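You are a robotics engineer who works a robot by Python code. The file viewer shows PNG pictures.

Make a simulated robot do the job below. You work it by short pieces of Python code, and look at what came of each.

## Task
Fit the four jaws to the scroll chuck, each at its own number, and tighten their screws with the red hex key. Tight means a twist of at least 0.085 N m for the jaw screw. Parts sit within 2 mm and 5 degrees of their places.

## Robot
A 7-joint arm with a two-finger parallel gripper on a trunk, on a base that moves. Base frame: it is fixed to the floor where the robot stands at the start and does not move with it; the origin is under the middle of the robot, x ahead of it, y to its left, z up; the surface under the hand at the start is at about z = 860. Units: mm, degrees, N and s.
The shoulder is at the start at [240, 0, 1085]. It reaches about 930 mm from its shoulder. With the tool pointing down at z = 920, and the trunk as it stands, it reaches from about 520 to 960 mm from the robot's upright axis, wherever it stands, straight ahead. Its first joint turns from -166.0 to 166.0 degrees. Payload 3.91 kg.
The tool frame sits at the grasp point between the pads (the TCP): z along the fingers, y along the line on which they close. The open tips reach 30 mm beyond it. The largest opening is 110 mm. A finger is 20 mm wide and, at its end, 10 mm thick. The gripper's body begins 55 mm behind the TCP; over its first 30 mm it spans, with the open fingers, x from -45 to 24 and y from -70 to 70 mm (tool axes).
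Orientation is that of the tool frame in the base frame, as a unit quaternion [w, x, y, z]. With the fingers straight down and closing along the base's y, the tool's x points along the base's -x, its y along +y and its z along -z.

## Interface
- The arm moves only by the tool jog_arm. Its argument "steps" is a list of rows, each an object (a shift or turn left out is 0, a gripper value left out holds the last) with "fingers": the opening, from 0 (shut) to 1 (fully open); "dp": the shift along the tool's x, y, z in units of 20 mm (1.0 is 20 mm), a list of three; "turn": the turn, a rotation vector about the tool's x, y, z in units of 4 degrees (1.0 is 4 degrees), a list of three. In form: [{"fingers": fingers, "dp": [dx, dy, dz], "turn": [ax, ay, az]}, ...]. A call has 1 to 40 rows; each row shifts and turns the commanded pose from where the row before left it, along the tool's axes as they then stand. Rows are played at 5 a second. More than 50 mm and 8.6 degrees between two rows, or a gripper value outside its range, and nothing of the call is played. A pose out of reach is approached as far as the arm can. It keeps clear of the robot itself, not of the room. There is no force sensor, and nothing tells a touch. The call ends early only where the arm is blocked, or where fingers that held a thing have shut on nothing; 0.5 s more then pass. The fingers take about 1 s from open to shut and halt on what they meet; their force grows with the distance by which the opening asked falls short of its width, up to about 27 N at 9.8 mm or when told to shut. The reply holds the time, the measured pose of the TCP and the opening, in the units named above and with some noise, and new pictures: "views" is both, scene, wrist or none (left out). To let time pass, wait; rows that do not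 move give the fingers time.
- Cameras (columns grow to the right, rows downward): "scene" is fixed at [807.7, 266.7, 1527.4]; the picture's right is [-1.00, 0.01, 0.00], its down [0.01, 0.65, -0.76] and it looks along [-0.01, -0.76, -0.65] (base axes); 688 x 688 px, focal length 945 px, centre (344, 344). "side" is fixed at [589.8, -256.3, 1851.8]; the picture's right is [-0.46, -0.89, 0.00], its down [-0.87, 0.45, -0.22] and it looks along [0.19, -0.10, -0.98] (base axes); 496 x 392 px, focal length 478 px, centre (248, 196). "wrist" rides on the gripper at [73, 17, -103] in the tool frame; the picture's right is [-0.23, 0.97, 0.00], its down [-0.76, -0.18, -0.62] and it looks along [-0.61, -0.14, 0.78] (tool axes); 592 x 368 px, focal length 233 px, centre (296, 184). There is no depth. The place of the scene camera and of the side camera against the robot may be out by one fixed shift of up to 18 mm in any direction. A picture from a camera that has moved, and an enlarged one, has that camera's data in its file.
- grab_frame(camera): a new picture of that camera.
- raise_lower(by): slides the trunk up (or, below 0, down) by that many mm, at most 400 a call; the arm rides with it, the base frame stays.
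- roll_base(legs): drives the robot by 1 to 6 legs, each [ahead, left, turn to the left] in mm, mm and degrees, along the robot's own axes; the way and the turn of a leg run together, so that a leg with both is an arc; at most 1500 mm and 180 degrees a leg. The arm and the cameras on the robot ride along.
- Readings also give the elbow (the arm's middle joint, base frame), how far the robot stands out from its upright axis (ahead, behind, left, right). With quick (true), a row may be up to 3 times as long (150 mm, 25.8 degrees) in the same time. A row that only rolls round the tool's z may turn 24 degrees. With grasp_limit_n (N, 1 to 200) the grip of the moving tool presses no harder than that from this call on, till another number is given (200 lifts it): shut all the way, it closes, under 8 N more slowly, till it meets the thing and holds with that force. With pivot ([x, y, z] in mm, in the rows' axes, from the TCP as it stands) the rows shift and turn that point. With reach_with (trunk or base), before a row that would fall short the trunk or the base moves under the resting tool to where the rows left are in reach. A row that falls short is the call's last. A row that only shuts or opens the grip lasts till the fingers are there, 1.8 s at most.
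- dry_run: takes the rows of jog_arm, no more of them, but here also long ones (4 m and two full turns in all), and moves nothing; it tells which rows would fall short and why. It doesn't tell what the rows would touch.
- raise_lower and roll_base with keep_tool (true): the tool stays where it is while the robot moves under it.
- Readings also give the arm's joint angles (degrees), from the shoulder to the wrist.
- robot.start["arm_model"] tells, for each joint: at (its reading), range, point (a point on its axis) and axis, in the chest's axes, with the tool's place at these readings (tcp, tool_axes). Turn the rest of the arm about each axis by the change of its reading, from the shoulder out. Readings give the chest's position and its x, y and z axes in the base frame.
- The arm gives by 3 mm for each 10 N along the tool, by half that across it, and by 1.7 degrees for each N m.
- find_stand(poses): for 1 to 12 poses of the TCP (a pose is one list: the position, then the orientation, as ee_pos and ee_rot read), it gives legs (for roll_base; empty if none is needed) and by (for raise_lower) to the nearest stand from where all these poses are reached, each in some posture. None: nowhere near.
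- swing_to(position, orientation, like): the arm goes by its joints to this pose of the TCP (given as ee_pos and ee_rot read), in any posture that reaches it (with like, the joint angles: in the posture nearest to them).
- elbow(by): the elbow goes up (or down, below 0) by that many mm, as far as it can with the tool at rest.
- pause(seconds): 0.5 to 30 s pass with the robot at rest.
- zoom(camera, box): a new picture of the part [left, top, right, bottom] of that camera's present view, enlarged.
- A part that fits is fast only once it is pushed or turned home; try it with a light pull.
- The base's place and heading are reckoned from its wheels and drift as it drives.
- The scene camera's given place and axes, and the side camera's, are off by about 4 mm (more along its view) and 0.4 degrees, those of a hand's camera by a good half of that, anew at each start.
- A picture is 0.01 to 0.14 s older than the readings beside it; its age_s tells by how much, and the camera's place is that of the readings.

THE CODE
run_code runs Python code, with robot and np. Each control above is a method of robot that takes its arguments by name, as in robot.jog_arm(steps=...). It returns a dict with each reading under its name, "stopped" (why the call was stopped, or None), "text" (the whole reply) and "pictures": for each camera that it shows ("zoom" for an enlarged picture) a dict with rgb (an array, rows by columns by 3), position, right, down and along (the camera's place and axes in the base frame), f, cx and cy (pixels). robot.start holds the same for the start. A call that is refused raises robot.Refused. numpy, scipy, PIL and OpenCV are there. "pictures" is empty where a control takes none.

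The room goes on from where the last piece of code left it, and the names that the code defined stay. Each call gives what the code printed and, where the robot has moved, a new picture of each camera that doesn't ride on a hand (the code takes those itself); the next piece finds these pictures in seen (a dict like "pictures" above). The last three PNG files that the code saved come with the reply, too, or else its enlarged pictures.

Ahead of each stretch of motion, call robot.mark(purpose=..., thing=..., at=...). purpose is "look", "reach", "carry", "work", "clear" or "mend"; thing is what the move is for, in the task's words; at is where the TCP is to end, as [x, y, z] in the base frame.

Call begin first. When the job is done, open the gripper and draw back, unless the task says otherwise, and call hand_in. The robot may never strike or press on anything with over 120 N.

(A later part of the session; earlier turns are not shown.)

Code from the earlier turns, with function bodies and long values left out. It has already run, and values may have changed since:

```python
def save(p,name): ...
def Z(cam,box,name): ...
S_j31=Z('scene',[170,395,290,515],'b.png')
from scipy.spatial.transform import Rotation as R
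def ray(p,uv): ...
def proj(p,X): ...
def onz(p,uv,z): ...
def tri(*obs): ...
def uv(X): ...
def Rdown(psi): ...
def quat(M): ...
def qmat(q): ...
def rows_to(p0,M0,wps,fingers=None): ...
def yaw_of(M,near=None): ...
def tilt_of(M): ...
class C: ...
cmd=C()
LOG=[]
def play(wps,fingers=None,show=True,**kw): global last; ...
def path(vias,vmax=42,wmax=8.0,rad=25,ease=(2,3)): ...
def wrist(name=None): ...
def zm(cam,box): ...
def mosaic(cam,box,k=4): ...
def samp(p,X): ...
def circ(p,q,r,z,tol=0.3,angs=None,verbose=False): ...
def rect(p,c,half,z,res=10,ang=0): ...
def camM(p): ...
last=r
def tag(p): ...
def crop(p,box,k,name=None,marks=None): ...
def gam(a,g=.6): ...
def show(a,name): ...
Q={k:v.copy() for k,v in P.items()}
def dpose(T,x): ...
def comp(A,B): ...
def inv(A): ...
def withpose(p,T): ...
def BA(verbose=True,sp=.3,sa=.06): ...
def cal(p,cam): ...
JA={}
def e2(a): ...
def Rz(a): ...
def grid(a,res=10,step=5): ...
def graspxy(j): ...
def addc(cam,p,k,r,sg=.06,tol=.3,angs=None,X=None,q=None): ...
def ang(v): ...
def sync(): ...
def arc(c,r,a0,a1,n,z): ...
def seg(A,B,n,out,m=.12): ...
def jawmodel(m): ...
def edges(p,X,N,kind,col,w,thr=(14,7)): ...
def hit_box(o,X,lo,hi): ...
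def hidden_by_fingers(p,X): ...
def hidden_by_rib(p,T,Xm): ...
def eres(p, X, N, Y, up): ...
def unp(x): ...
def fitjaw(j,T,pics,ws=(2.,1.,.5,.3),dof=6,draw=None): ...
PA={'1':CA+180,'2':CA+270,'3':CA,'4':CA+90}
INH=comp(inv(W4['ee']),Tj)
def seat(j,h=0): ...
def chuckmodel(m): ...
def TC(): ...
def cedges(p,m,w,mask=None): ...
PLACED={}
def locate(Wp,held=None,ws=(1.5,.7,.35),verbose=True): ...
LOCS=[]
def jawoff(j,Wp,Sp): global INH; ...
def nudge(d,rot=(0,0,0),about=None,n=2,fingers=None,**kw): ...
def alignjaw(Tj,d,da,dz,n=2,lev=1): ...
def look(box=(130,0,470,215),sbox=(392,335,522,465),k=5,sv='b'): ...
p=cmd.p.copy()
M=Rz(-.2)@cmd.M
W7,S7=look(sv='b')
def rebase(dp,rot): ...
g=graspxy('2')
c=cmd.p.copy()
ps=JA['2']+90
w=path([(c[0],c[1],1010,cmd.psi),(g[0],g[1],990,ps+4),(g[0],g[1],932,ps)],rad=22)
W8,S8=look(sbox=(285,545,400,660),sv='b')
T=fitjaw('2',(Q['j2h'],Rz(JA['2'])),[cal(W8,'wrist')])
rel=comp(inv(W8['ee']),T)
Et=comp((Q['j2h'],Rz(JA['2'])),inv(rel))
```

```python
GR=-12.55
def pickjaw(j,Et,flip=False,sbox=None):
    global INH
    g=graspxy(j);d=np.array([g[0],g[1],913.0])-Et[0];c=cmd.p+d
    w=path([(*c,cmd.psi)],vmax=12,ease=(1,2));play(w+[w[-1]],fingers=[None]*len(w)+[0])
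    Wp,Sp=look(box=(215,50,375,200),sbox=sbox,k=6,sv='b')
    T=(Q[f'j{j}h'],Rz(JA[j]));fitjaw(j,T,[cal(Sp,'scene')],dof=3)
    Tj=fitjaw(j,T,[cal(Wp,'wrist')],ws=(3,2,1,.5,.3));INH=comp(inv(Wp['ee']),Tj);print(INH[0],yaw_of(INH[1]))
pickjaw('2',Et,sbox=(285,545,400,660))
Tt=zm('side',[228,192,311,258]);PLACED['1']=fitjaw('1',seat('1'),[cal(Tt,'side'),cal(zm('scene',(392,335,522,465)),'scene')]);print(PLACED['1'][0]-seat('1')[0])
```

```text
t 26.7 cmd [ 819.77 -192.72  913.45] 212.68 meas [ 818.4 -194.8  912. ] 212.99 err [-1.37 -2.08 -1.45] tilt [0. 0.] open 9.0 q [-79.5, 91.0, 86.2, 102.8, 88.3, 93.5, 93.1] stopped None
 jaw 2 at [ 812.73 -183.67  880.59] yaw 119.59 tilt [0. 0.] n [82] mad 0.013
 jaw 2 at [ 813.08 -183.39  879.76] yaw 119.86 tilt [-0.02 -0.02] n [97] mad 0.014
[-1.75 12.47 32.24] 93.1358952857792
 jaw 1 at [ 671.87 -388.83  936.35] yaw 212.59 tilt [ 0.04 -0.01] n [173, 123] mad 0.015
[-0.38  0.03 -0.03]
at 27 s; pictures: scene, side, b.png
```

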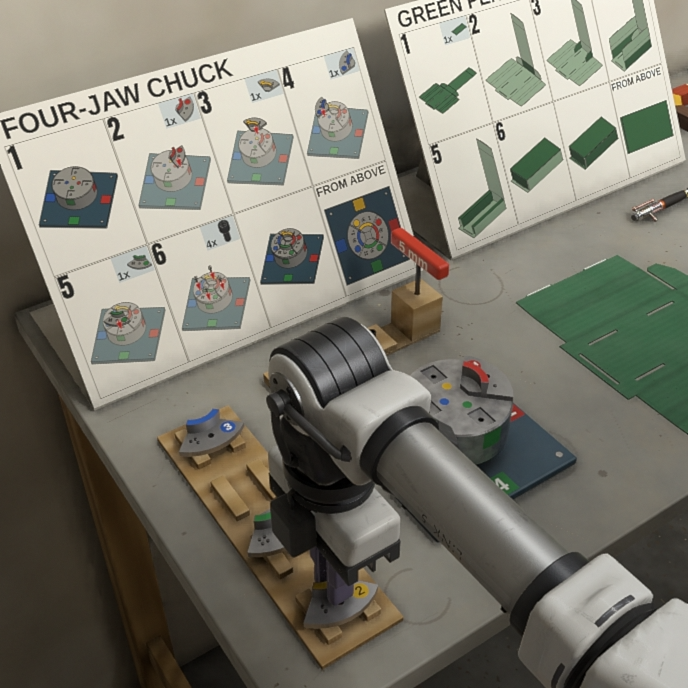

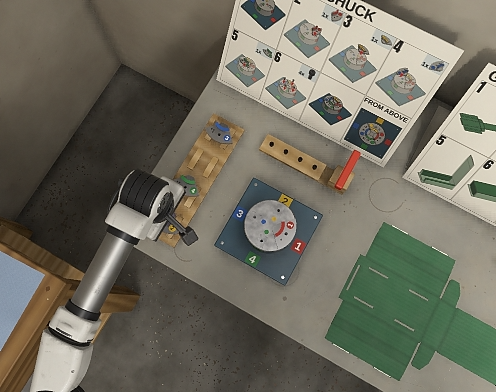

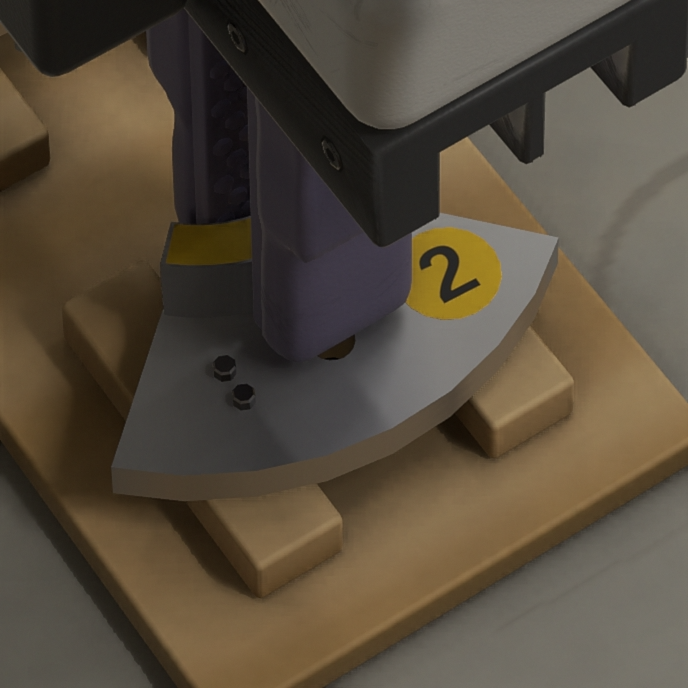

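```python
def carryjaw(j,near,h=5.2,bias=(-.4,-.6,0)):
    E=comp(seat(j,h),inv(INH));psi=yaw_of(E[1],near);E0=seat(j,h)[0]-Rdown(psi)@INH[0];print('to',E0,psi,tilt_of(E[1]))
    robot.mark(purpose='carry',thing='jaw '+j,at=[float(E0[0]),float(E0[1]),float(E0[2]-h)])
    E0=E0-np.array(bias);c=cmd.p.copy();o=E0+3*e2(PA[j]);dps=psi-cmd.psi;m=(c*.6+o*.4)
    w=path([(c[0],c[1],965,cmd.psi+.0*dps),(m[0],m[1],1006,cmd.psi+.45*dps),(o[0],o[1],1006,psi),(*E0,psi)],rad=22);print(len(w))
    play(w)
carryjaw('2',393)
W9,S9=look(sv='ab');Tj,d,da=jawoff('2',W9,S9)
```

```text
to [ 714.51 -388.18  973.82] 395.90215863073183 [0.02 0.02]
28
t 32.7 cmd [ 714.91 -387.58  973.82] 395.9 meas [ 713.4 -388.2  971.1] 396.0 err [-1.51 -0.62 -2.72] tilt [-0.22  0.29] open 8.9 q [-59.4, 106.4, 87.4, 111.5, 73.6, 86.7, -118.7] stopped None
 locate: n 240 mad 0.014 true-read [ 0.09 -0.52  0.55  0.05 -0.1   0.03]
 jaw 2 at [ 719.3  -399.65  939.21] yaw 303.0 tilt [ 0.15 -0.27] n [96] mad 0.018
 jaw 2 at [ 719.43 -399.57  939.47] yaw 302.91 tilt [ 0.11 -0.42] n [96, 71] mad 0.027
 in hand [-1.64 12.46 32.1 ] was [-1.75 12.47 32.24] turned [ 0.07  0.07 -0.01]
 OFFSET from seat [-0.99 -0.21  3.09] yaw 0.14 tilt [ 0.11 -0.42]
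at 33 s; pictures: scene, side, a.png, b.png
```

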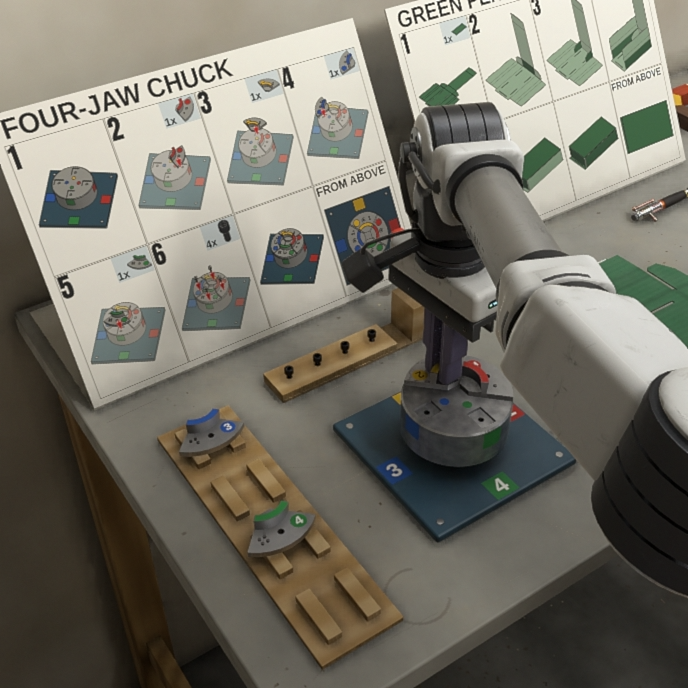

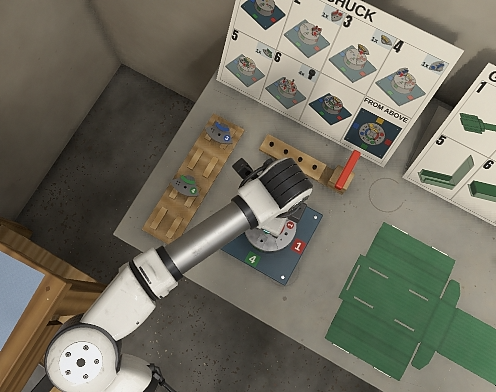

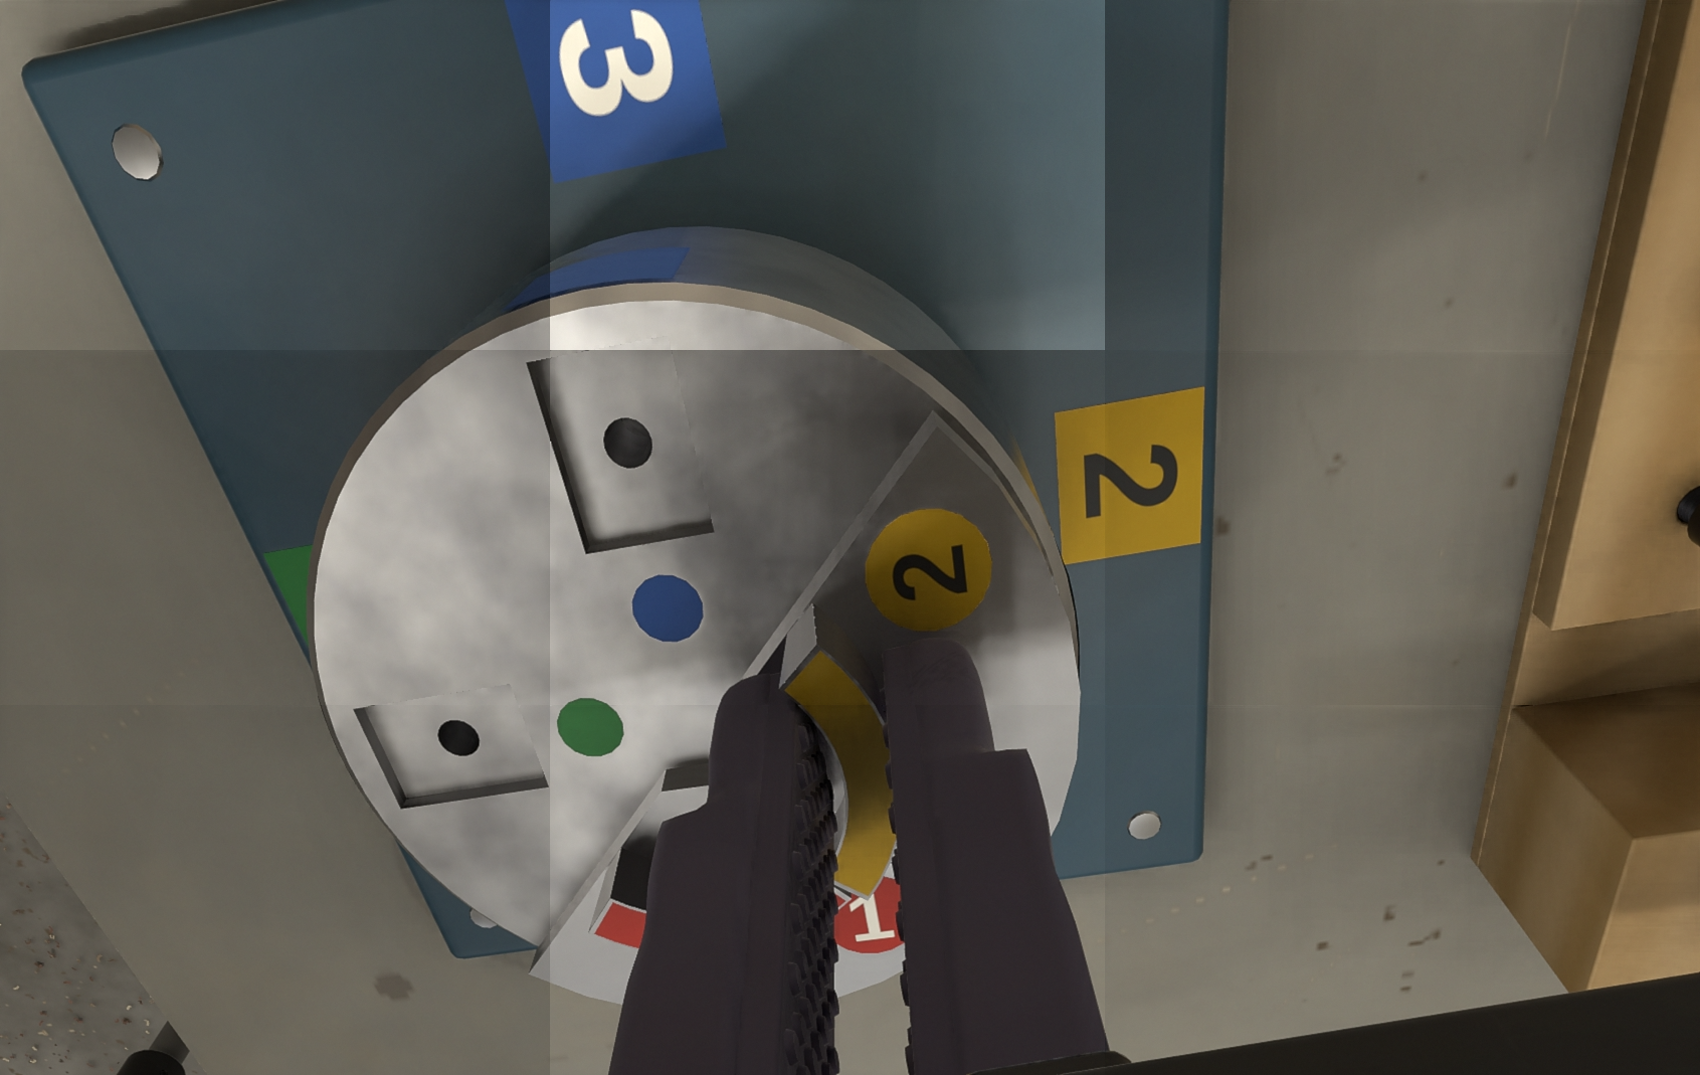

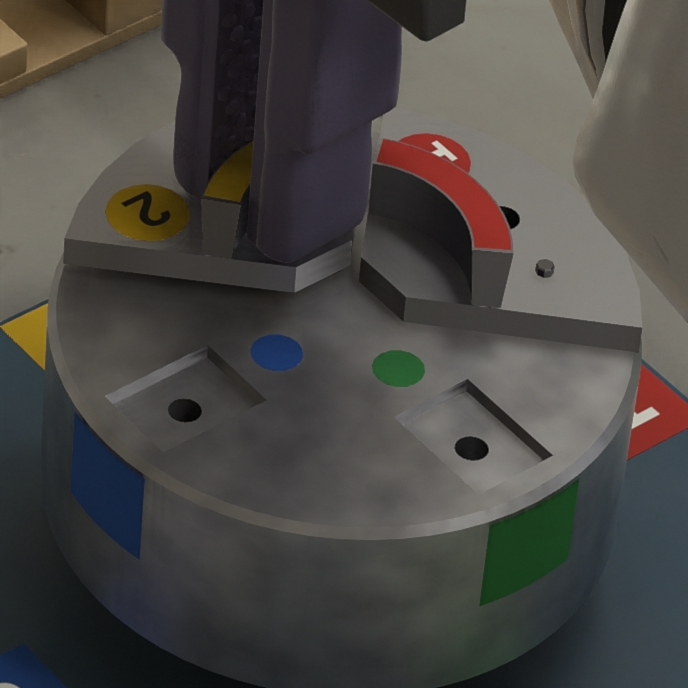

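```python
def startin(d,da,Tj,hto=1.8,gain=1.):
    p=cmd.p.copy();tl=tilt_of(Tj[1])*.7;G=R.from_rotvec([tl[1],-tl[0],-da],degrees=True).as_matrix();a=cmd.M@INH[0]-[0,0,8]
    s=np.array([-d[0],-d[1],0])*gain+a-G@a;M=G@cmd.M;ps=cmd.psi-da;dz=hto-d[2];z1=min(0,3.3-d[2])
    play([(p+s+[0,0,z1*.6],ps,M),(p+s+[0,0,z1],ps,M),(p+s+[0,0,dz],ps,M)])
startin(d,da,Tj)
W9,S9=look(sv='');Tj,d,da=jawoff('2',W9,S9)
```

```text
t 33.8 cmd [ 715.87 -387.14  972.46] 395.76 meas [ 714.7 -387.8  972.1] 396.11 err [-1.17 -0.66 -0.36] tilt [ 0.29 -0.15] open 8.9 q [-59.8, 106.3, 87.2, 111.8, 74.0, 86.3, -118.6] stopped None
 locate: n 241 mad 0.014 true-read [ 0.32 -0.54 -0.15  0.02 -0.09 -0.1 ]
 jaw 2 at [ 721.1  -399.52  939.66] yaw 302.95 tilt [-0.33  0.12] n [95] mad 0.02
 jaw 2 at [ 721.36 -399.39  940.13] yaw 302.84 tilt [-0.4  -0.06] n [96, 71] mad 0.033
 in hand [-1.49 12.49 31.89] was [-1.64 12.46 32.1 ] turned [0.07 0.08 0.04]
 OFFSET from seat [ 1.02 -0.08  3.76] yaw 0.08 tilt [-0.4  -0.06]
at 34 s; pictures: scene, side, n.png
```

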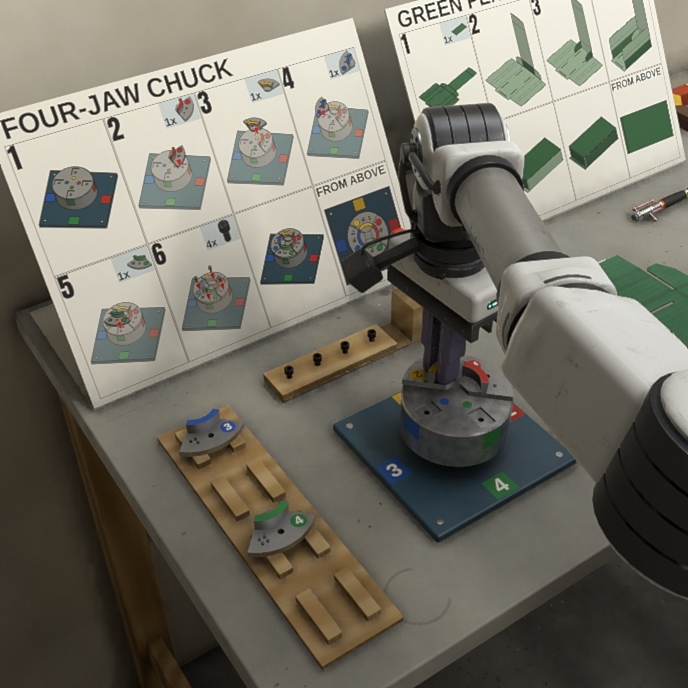

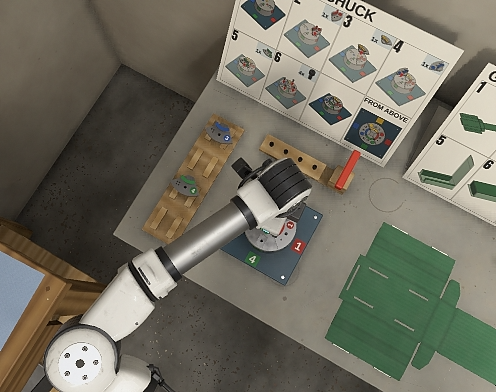

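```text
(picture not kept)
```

```python
W9,S9=look(sv='');Tj,d,da=jawoff('2',W9,S9)
def wait(s=.5):
    global last
    last=robot.pause(seconds=s);LOG.append((last['time'],cmd.p.copy(),cmd.psi,last['ee_pos'],last['ee_rot'],last['opening'],last['joint angles']));print('t',last['time'],last['ee_pos'],last['joint angles'])
wait(.6)
W9,S9=look(sv='');Tj,d,da=jawoff('2',W9,S9)
```

```text
locate: n 241 mad 0.013 true-read [ 0.32 -0.54 -0.15  0.02 -0.08 -0.1 ]
 jaw 2 at [ 721.11 -399.53  939.67] yaw 302.98 tilt [-0.32  0.16] n [95] mad 0.018
 jaw 2 at [ 721.36 -399.39  940.12] yaw 302.81 tilt [-0.39 -0.08] n [97, 72] mad 0.033
 in hand [-1.5  12.48 31.89] was [-1.49 12.49 31.89] turned [0.02 0.01 0.03]
 OFFSET from seat [ 1.01 -0.08  3.75] yaw 0.05 tilt [-0.39 -0.08]
t 34.4 [714.7, -387.7, 971.7] [-59.8, 106.3, 87.3, 111.8, 74.0, 86.2, -118.6]
 locate: n 242 mad 0.014 true-read [ 0.28 -0.47 -0.11  0.01 -0.11 -0.09]
 jaw 2 at [ 721.08 -399.37  939.31] yaw 302.99 tilt [-0.35  0.17] n [95] mad 0.017
 jaw 2 at [ 721.1  -399.34  939.34] yaw 302.95 tilt [-0.37  0.05] n [96, 71] mad 0.018
 in hand [-1.75 12.44 32.32] was [-1.5  12.48 31.89] turned [-0.07 -0.1  -0.13]
 OFFSET from seat [ 0.74 -0.05  2.96] yaw 0.19 tilt [-0.37  0.05]
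at 34 s; pictures: scene, side, n.png
```

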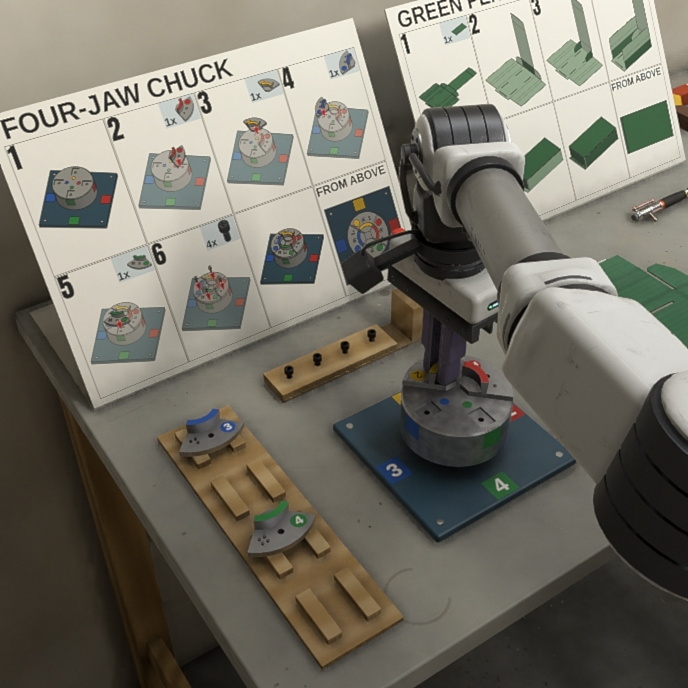

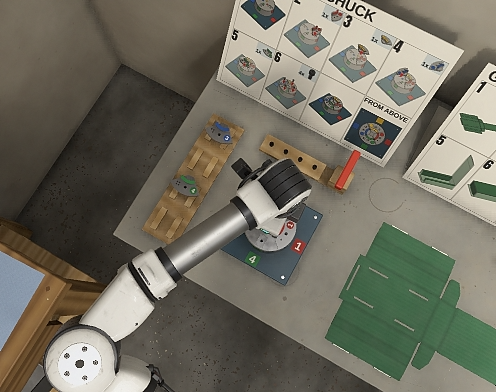

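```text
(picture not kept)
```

```python
def startin(d,da,Tj,hto=1.5,gain=1.,lev=.7):
    p=cmd.p.copy();tl=tilt_of(Tj[1])*lev;G=R.from_rotvec([tl[1],-tl[0],-da],degrees=True).as_matrix();a=cmd.M@INH[0]-[0,0,8]
    s=np.array([-d[0],-d[1],0])*gain+a-G@a;M=G@cmd.M;ps=cmd.psi-da;dz=hto-d[2];z1=min(0,3.3-d[2])
    play([(p+s+[0,0,z1*.6],ps,M),(p+s+[0,0,z1],ps,M)]+[(p+s+[0,0,dz],ps,M)]*3)
startin(d,da,Tj,lev=.4)
W9,S9=look(sv='');Tj,d,da=jawoff('2',W9,S9)
```

```text
t 35.6 cmd [ 715.27 -387.09  971.02] 395.57 meas [ 714.1 -387.9  969.5] 395.64 err [-1.17 -0.81 -1.52] tilt [-0.29 -0.21] open 8.9 q [-59.7, 106.1, 87.3, 111.6, 73.7, 86.4, -118.0] stopped None
 locate: n 241 mad 0.015 true-read [ 0.15 -0.3   1.39  0.09 -0.17 -0.11]
 jaw 2 at [ 719.98 -399.43  938.58] yaw 302.53 tilt [0.17 0.16] n [97] mad 0.015
 jaw 2 at [ 719.99 -399.41  938.6 ] yaw 302.48 tilt [0.18 0.03] n [97, 67] mad 0.018
 in hand [-1.75 12.44 32.3 ] was [-1.75 12.44 32.32] turned [ 0.02 -0.03 -0.02]
 OFFSET from seat [-0.44 -0.11  2.23] yaw -0.28 tilt [0.18 0.03]
at 36 s; pictures: scene, side, n.png
```

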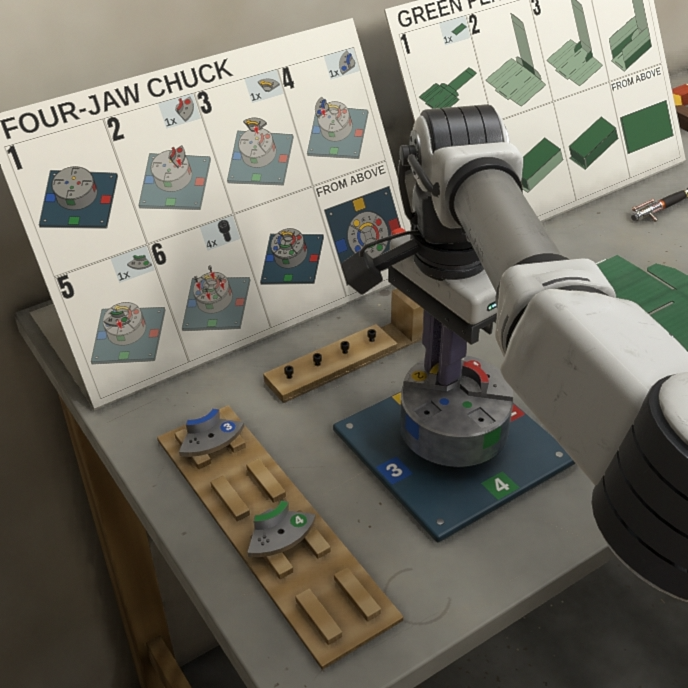

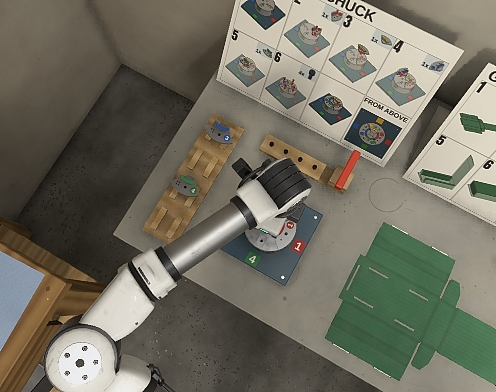

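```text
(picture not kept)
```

```python
def pressin(j,d,da,over=2.):
    E=comp(seat(j),inv(INH));robot.mark(purpose='work',thing='jaw '+j,at=[float(v) for v in E[0]])
    p=cmd.p.copy();M=Rz(-da*.5)@cmd.M;ps=cmd.psi-da*.5;s=np.array([-d[0],-d[1],0])*.8;dz=-d[2]-over
    play([(p+s+[0,0,dz*t],ps,M) for t in(.15,.5,1,1,1)])
pressin('2',d,da)
W9,S9=look(sv='b');Tj,d,da=jawoff('2',W9,S9)
```

```text
t 36.7 cmd [ 715.62 -387.    966.8 ] 395.72 meas [ 714.5 -388.7  969.4] 395.75 err [-1.12 -1.7   2.6 ] tilt [-0.18 -0.18] open 8.9 q [-59.8, 105.9, 87.5, 111.8, 74.1, 86.1, -118.1] stopped None
 locate: n 241 mad 0.014 true-read [-0.05  0.87 -0.8  -0.07 -0.19 -0.17]
 jaw 2 at [ 720.28 -399.11  936.3 ] yaw 302.57 tilt [-0.13  0.14] n [97] mad 0.017
 jaw 2 at [ 720.29 -399.08  936.34] yaw 302.51 tilt [-0.12  0.04] n [97, 81] mad 0.016
 in hand [-1.71 12.44 32.31] was [-1.75 12.44 32.3 ] turned [-0.    0.21  0.03]
 OFFSET from seat [-0.09  0.21 -0.04] yaw -0.26 tilt [-0.12  0.04]
at 37 s; pictures: scene, side, b.png
```

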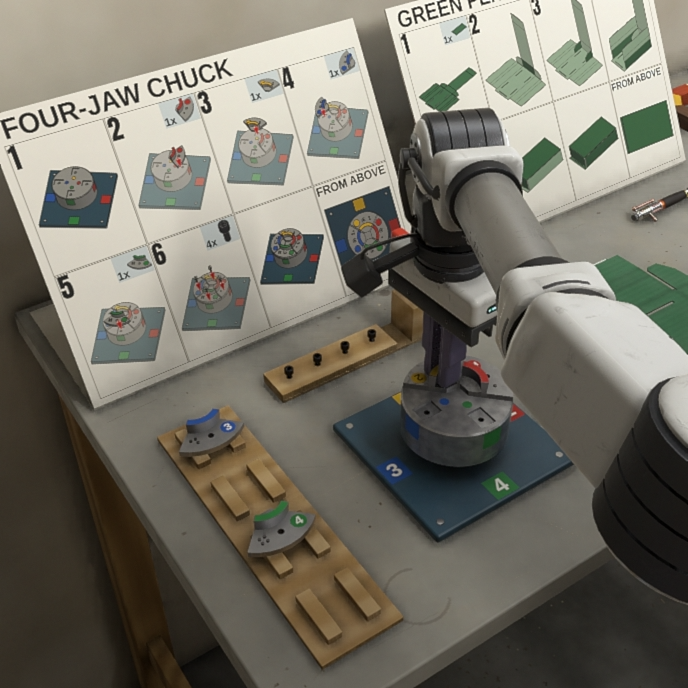

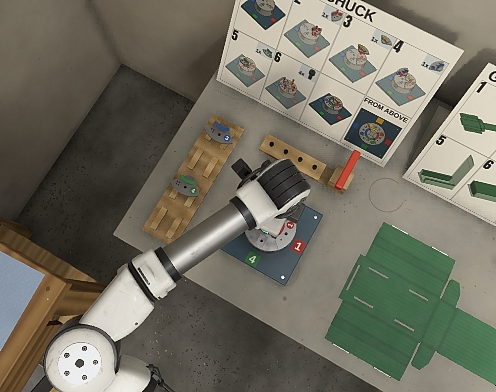

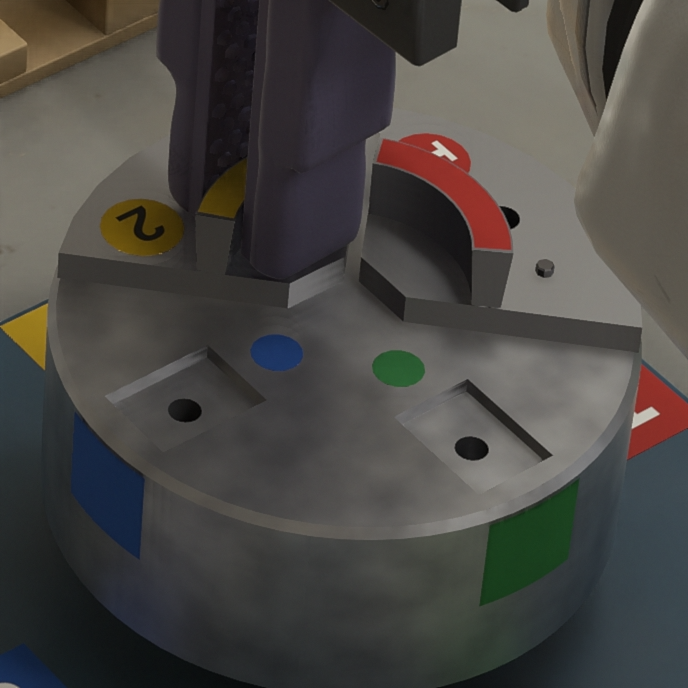

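```python
PLACED['2']=Tj
def release_and_reach(jprev,j,ps,sbox,up=1.6,bias=(-1,-1,0)):
    robot.mark(purpose='clear',thing='jaw '+jprev,at=[float(cmd.p[0]),float(cmd.p[1]),995])
    p=cmd.p+[0,0,up];play([(p,cmd.psi,cmd.M)]*2,fingers=[None,24/110])
    g=graspxy(j)
    robot.mark(purpose='reach',thing='jaw '+j,at=[float(g[0]),float(g[1]),913]);g=g-np.array(bias)
    c=cmd.p.copy()
    w=path([(c[0],c[1],1010,cmd.psi),(g[0],g[1],990,ps),(g[0],g[1],932,ps)],rad=22);print(len(w))
    play(w+[w[-1]]*2)
    Wp,Sp=look(sbox=sbox,sv='ab')
    T0=fitjaw(j,(Q[f'j{j}h'],Rz(JA[j])),[cal(Sp,'scene')],dof=3)
    T=fitjaw(j,T0,[cal(Wp,'wrist')]);rel=comp(inv(Wp['ee']),T)
    Et=comp(T0,inv(rel));print('true tcp',Et[0],Et[0]-cmd.p,tilt_of(Et[1]),yaw_of(Et[1],ps));return Et
Et=release_and_reach('2','3',JA['3']+270,(155,375,270,490))
```

```text
t 37.6 cmd [ 715.62 -387.    968.4 ] 395.72 meas [ 714.6 -390.   965.8] 395.75 err [-1.02 -3.   -2.6 ] tilt [-0.18 -0.18] open 24.2 q [-59.7, 105.9, 87.7, 111.8, 74.1, 86.0, -118.2] stopped None
11
t 40.3 cmd [ 941.76 -381.99  932.  ] 392.7 meas [ 940.2 -383.8  931.3] 392.63 err [-1.56 -1.81 -0.7 ] tilt [0. 0.] open 24.2 q [-41.2, 98.4, 96.0, 58.7, 79.8, 89.3, -80.2] stopped None
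 jaw 3 at [ 933.93 -372.43  880.59] yaw 122.76 tilt [0. 0.] n [118] mad 0.012
 jaw 3 at [ 934.05 -373.47  879.52] yaw 122.77 tilt [0.22 0.26] n [150] mad 0.033
true tcp [ 939.87 -383.    932.35] [-1.88 -1.01  0.35] [0.22 0.26] 392.62295305359
at 40 s; pictures: scene, side, a.png, b.png
```

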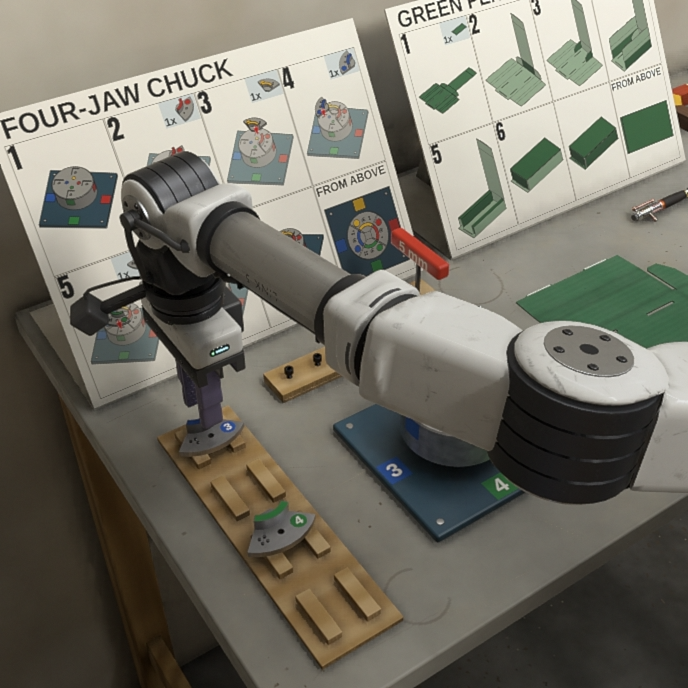

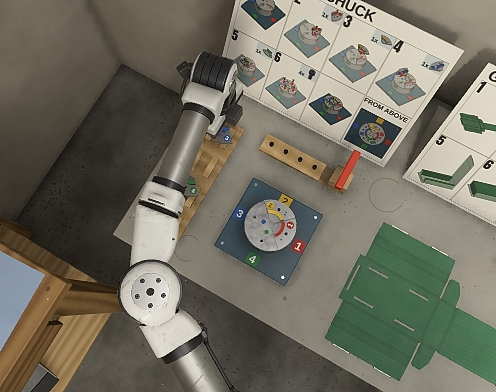

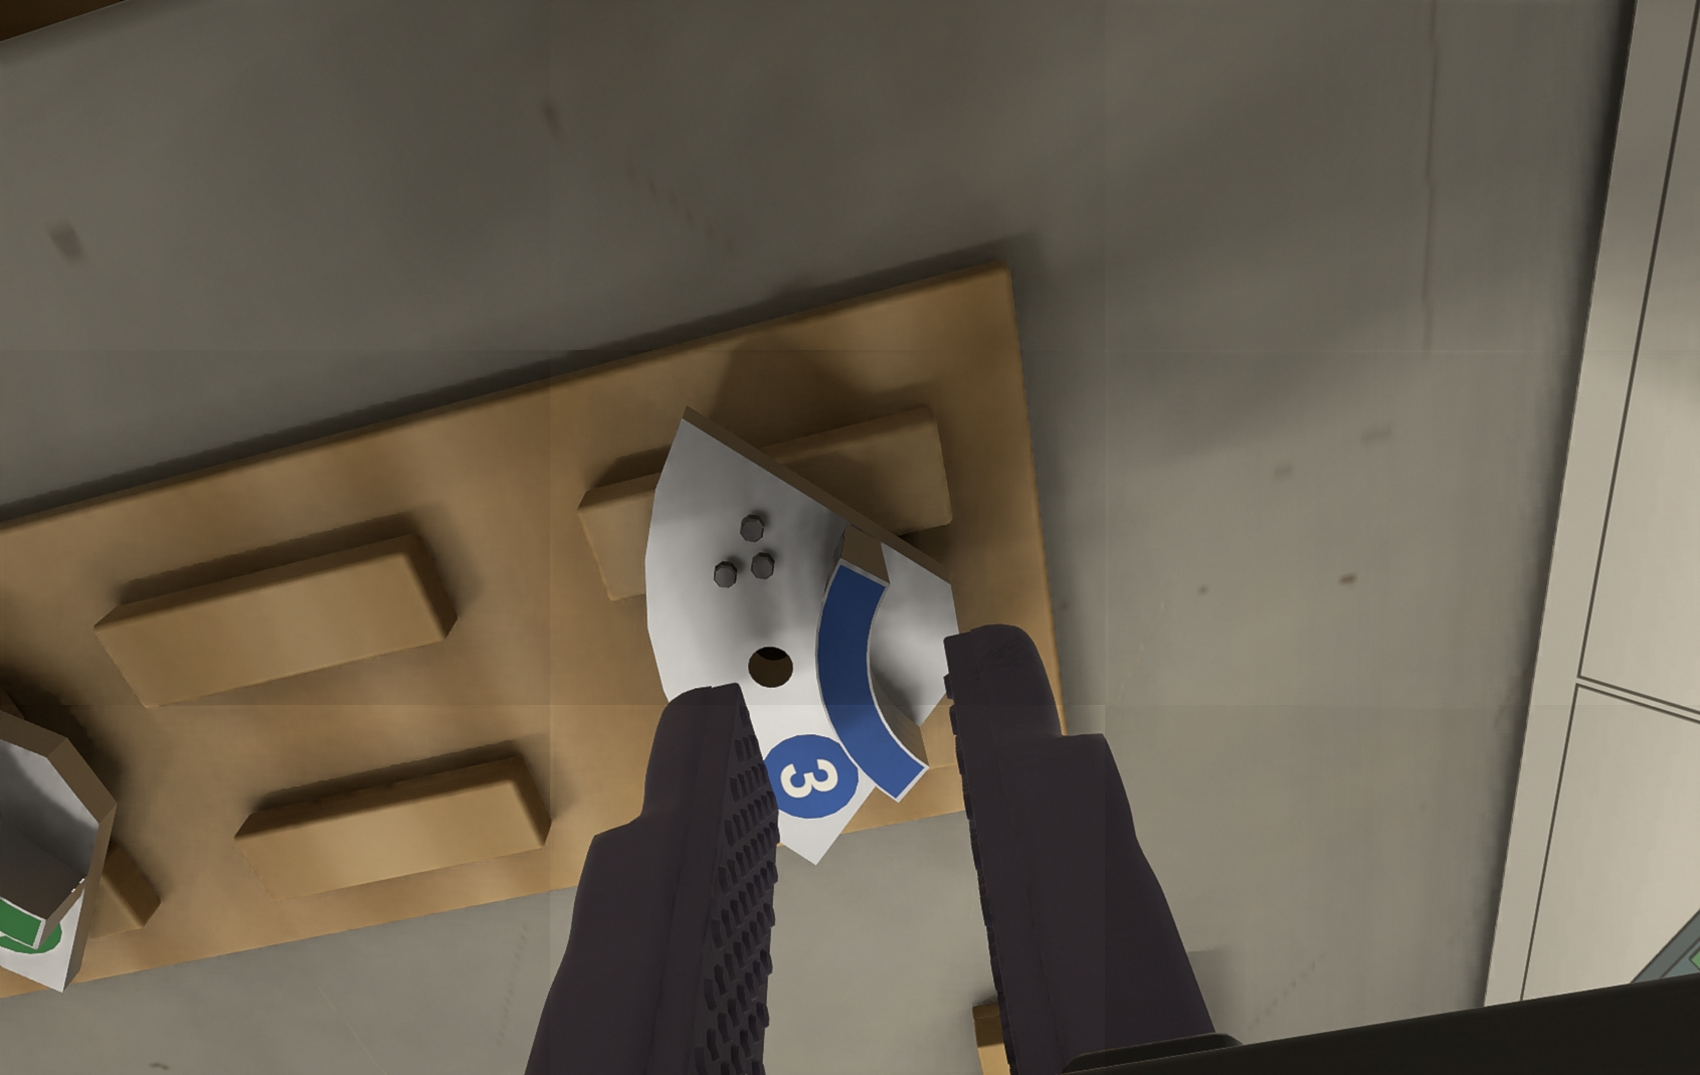

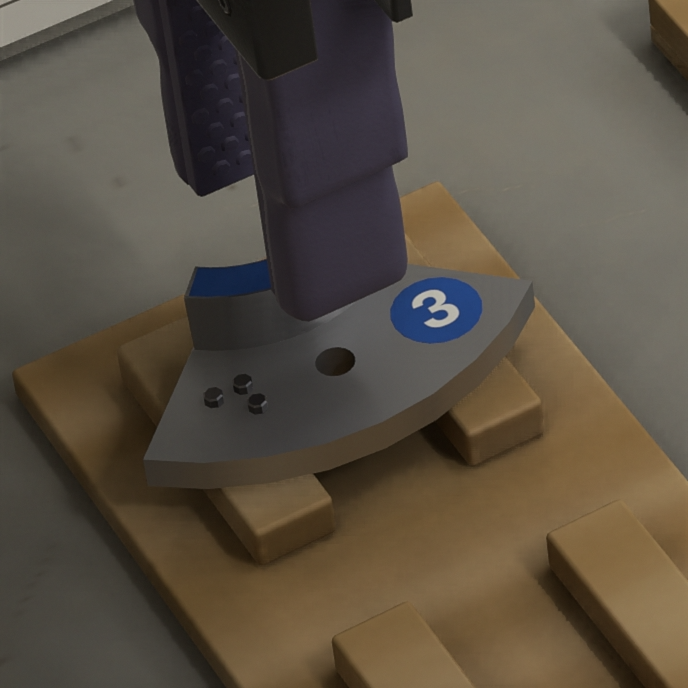

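```python
_jm=jawmodel
def jawmodel(m):
    X,N,k=_jm(m);c=np.array([m['cx'],0,0]);r=np.hypot(m['xc']-m['cx'],m['yc']);a=np.degrees(np.arctan2(m['yc'],m['xc']-m['cx']));A=np.linspace(-a,a,9)
    for a0,a1 in zip(A[:-1],A[1:]):
        x,n=seg(c+r*e2(a0),c+r*e2(a1),6,e2(a0),.1);X=np.vstack([X,x]);N=np.vstack([N,n]);k=np.r_[k,['g']*6]
    return X,N,k
fitjaw('3',(Q['j3h'],Rz(JA['3'])),[cal(S_j31,'scene')])
def pickjaw(j,Et,sbox=None):
    global INH
    g=graspxy(j);d=np.array([g[0],g[1],913.0])-Et[0];c=cmd.p+d
    w=path([(*c,cmd.psi)],vmax=12,ease=(1,2));play(w+[w[-1]],fingers=[None]*len(w)+[0])
    Wp,Sp=look(box=(215,50,375,200),sbox=sbox,k=6,sv='ab')
    T=(Q[f'j{j}h'],Rz(JA[j]));T=fitjaw(j,T,[cal(Sp,'scene')],dof=3)
    Tj=fitjaw(j,T,[cal(Wp,'wrist')],ws=(2,1),dof=3)
    Tj=fitjaw(j,Tj,[cal(Wp,'wrist')],ws=(.6,.5,.3));INH=comp(inv(Wp['ee']),Tj);print(INH[0],yaw_of(INH[1]))
pickjaw('3',Et,sbox=(155,375,270,490))
```

```text
jaw 3 at [ 933.75 -371.4   881.64] yaw 122.89 tilt [-0.17  0.06] n [212] mad 0.011
t 42.0 cmd [ 942.64 -381.98  912.65] 392.7 meas [ 941.8 -384.2  910.5] 392.63 err [-0.84 -2.22 -2.15] tilt [0. 0.] open 9.0 q [-41.3, 96.8, 96.9, 59.1, 80.6, 87.7, -80.5] stopped None
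 jaw 3 at [ 934.4  -372.52  880.59] yaw 120.29 tilt [0. 0.] n [141] mad 0.028
 jaw 3 at [ 936.74 -372.87  880.59] yaw 120.54 tilt [0. 0.] n [43] mad 0.045
 jaw 3 at [ 936.37 -372.97  879.89] yaw 120.37 tilt [0.17 0.02] n [94] mad 0.012
[  1.48 -12.38  30.61] -87.74428341894642
at 42 s; pictures: scene, side, a.png, b.png
```

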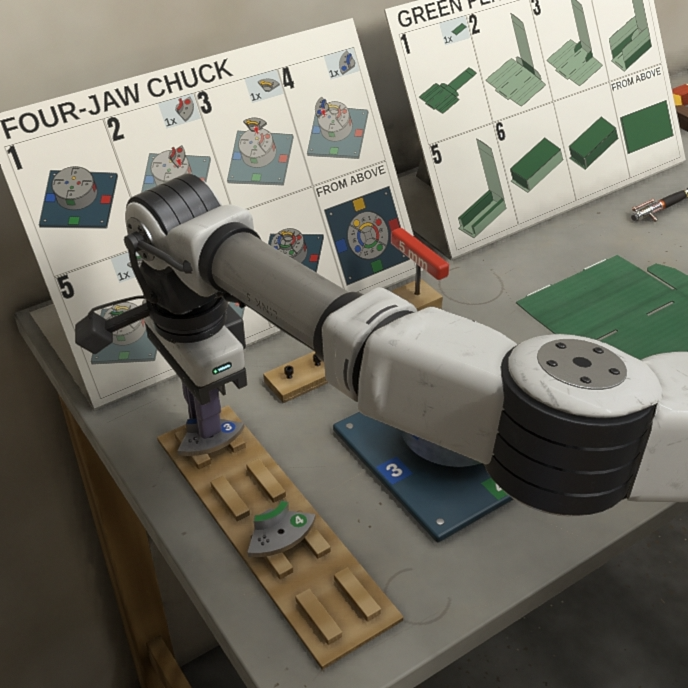

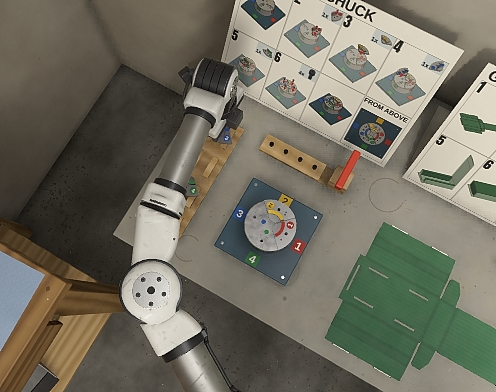

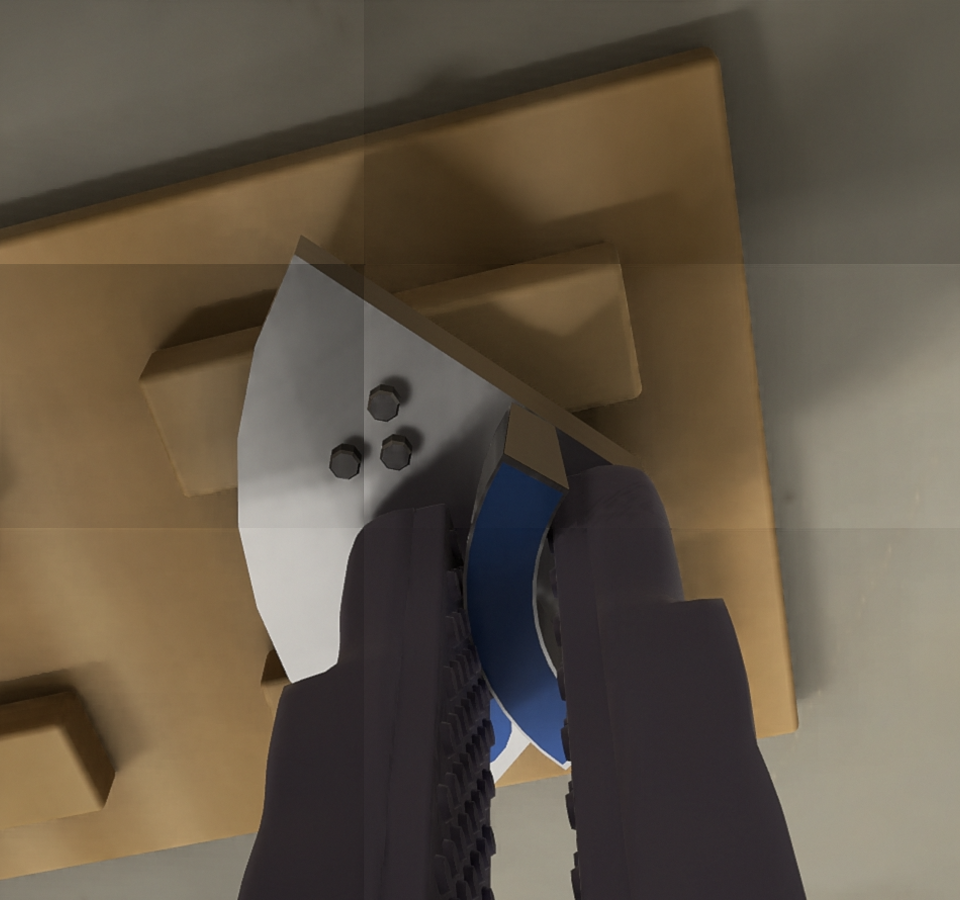

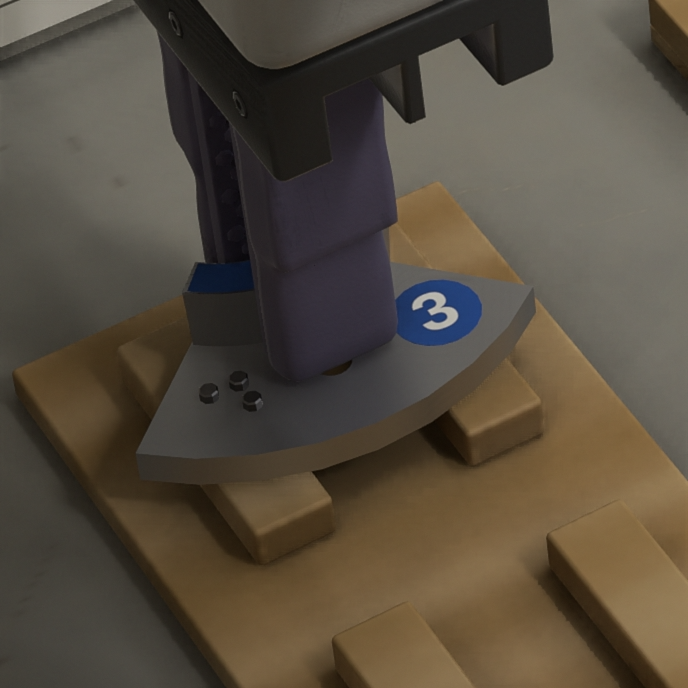

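```python
def carryjaw(j,near,h=5.,bias=(-1.,-.9,-.3)):
    E=comp(seat(j,h),inv(INH));psi=yaw_of(E[1],near);E0=seat(j,h)[0]-Rdown(psi)@INH[0];print('to',E0,psi,tilt_of(E[1]))
    robot.mark(purpose='carry',thing='jaw '+j,at=[float(E0[0]),float(E0[1]),float(E0[2]-h)])
    E0=E0-np.array(bias);c=cmd.p.copy();o=E0+3*e2(PA[j]);dps=psi-cmd.psi;m=(c*.6+o*.4)
    w=path([(c[0],c[1],965,cmd.psi+.0*dps),(m[0],m[1],1004,cmd.psi+.45*dps),(o[0],o[1],1004,psi),(*E0,psi)],rad=22,vmax=36,ease=(2,5));print(len(w))
    play(w+[w[-1]]*3)
carryjaw('3',303)
W9,S9=look(sv='b');PLACED['2']=fitjaw('2',PLACED['2'],[cal(S9,'scene')],dof=3,ws=(.6,.3));Tj,d,da=jawoff('3',W9,S9)
```

```text
to [ 719.86 -357.07  971.99] 305.02198594475794 [ 0.02 -0.17]
17
t 46.1 cmd [ 720.86 -356.17  972.29] 305.02 meas [ 720.1 -357.1  971.6] 305.08 err [-0.76 -0.93 -0.69] tilt [-0.05 -0.1 ] open 9.0 q [-64.0, 100.2, 82.8, 113.5, 77.8, 92.4, -26.1] stopped None
 jaw 2 at [ 720.31 -399.69  936.34] yaw 302.95 tilt [-0.12  0.04] n [20] mad 0.022
 locate: n 303 mad 0.036 true-read [ 0.02 -0.03 -0.1  -0.09 -0.13 -0.04]
 jaw 3 at [ 730.87 -351.    940.08] yaw 32.85 tilt [0.45 0.04] n [72] mad 0.018
 jaw 3 at [ 731.12 -351.25  940.66] yaw 32.81 tilt [-0.07 -0.02] n [91, 122] mad 0.02
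 in hand [  1.38 -12.41  30.83] was [  1.48 -12.38  30.61] turned [ 0.04 -0.02 -0.03]
 OFFSET from seat [ 0.28 -0.07  4.28] yaw 0.04 tilt [-0.07 -0.02]
at 46 s; pictures: scene, side, b.png
```

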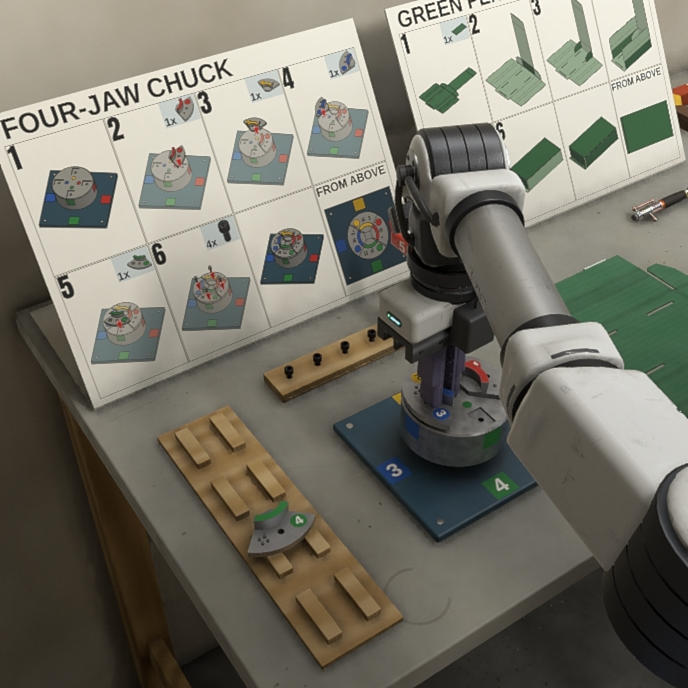

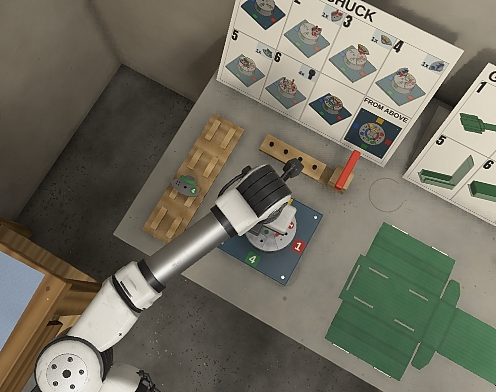

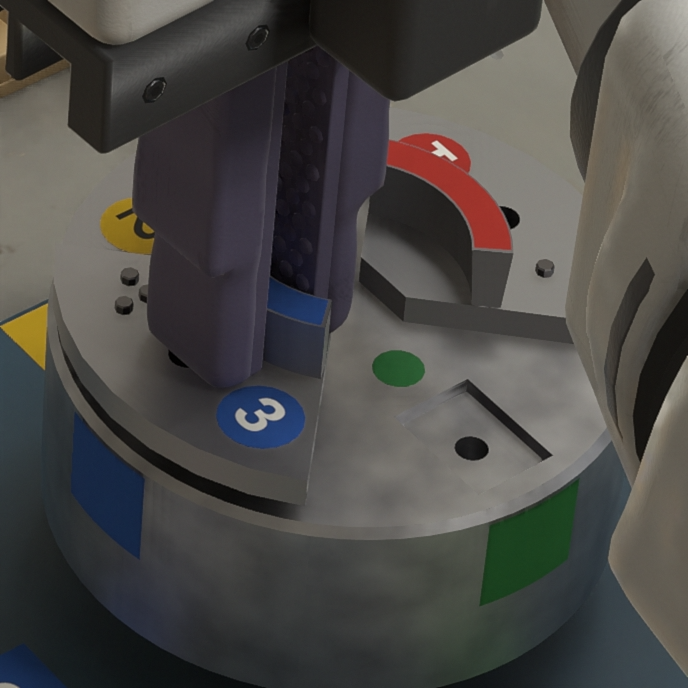

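```python
startin(d,da,Tj,hto=1.,gain=.7,lev=0)
W9,S9=look(sv='');Tj,d,da=jawoff('3',W9,S9)
```

```text
t 47.2 cmd [ 720.66 -356.11  969.01] 304.98 meas [ 719.8 -358.2  968.3] 305.08 err [-0.86 -2.09 -0.71] tilt [ 0. -0.] open 8.9 q [-63.9, 100.0, 83.1, 113.6, 78.1, 92.2, -26.3] stopped None
 locate: n 301 mad 0.038 true-read [-0.12  0.5   0.8  -0.15 -0.14 -0.06]
 jaw 3 at [ 730.44 -351.46  937.47] yaw 32.71 tilt [ 0.45 -0.04] n [62] mad 0.014
 jaw 3 at [ 730.7  -351.79  938.37] yaw 32.82 tilt [-0.13 -0.13] n [90, 122] mad 0.017
 in hand [  1.37 -12.4   30.75] was [  1.38 -12.41  30.83] turned [ 0.04 -0.06 -0.03]
 OFFSET from seat [-0.13 -0.6   1.99] yaw 0.06 tilt [-0.13 -0.13]
at 47 s; pictures: scene, side, n.png
```

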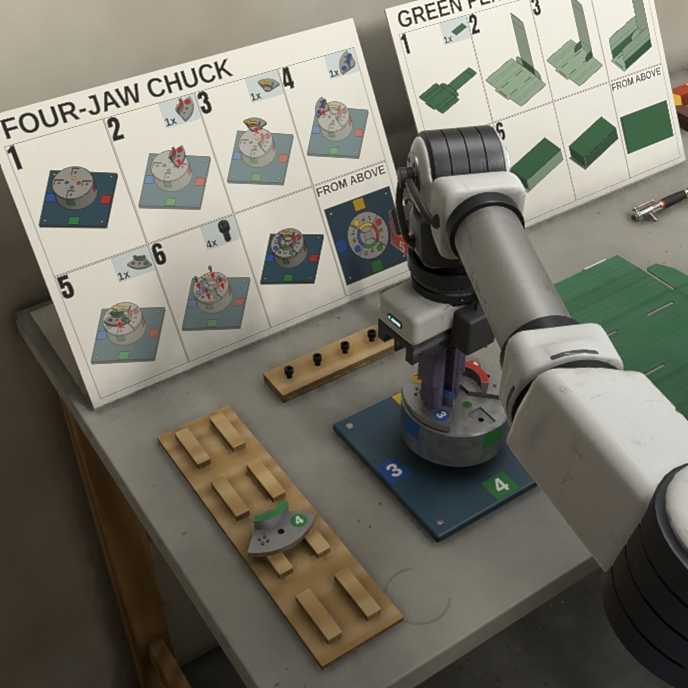

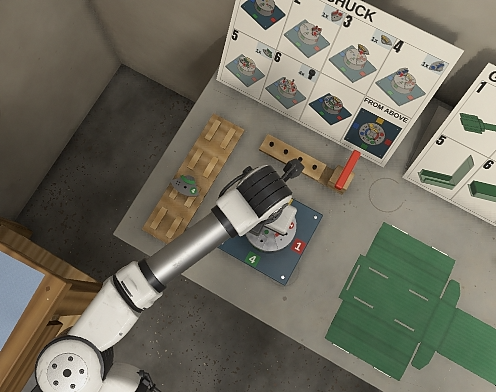

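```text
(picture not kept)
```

```python
def pressin(j,d,da,over=2.,gain=1.):
    E=comp(seat(j),inv(INH));robot.mark(purpose='work',thing='jaw '+j,at=[float(v) for v in E[0]])
    p=cmd.p.copy();M=Rz(-da*.5)@cmd.M;ps=cmd.psi-da*.5;s=np.array([-d[0],-d[1],0])*gain;dz=-d[2]-over
    play([(p+s+[0,0,dz*t],ps,M) for t in(0,.15,.5,1,1,1)])
pressin('3',d,da,over=1.5,gain=1.15)
W9,S9=look(sv='b');Tj,d,da=jawoff('3',W9,S9)
```

```text
t 48.5 cmd [ 720.8  -355.42  965.52] 304.95 meas [ 720.5 -357.3  965.9] 305.08 err [-0.3  -1.88  0.38] tilt [-0.05 -0.1 ] open 8.9 q [-63.9, 99.9, 83.3, 113.7, 78.3, 92.1, -26.3] stopped None
 locate: n 301 mad 0.04 true-read [-0.76 -0.21  1.16 -0.05 -0.16 -0.05]
 jaw 3 at [ 730.31 -351.    934.94] yaw 32.66 tilt [ 0.82 -0.27] n [61] mad 0.015
 jaw 3 at [ 730.74 -351.53  936.22] yaw 32.79 tilt [-0.17 -0.26] n [88, 120] mad 0.023
 in hand [  1.31 -12.44  30.85] was [  1.37 -12.4   30.75] turned [ 0.13 -0.06  0.04]
 OFFSET from seat [-0.09 -0.32 -0.16] yaw 0.02 tilt [-0.17 -0.26]
at 49 s; pictures: scene, side, b.png
```

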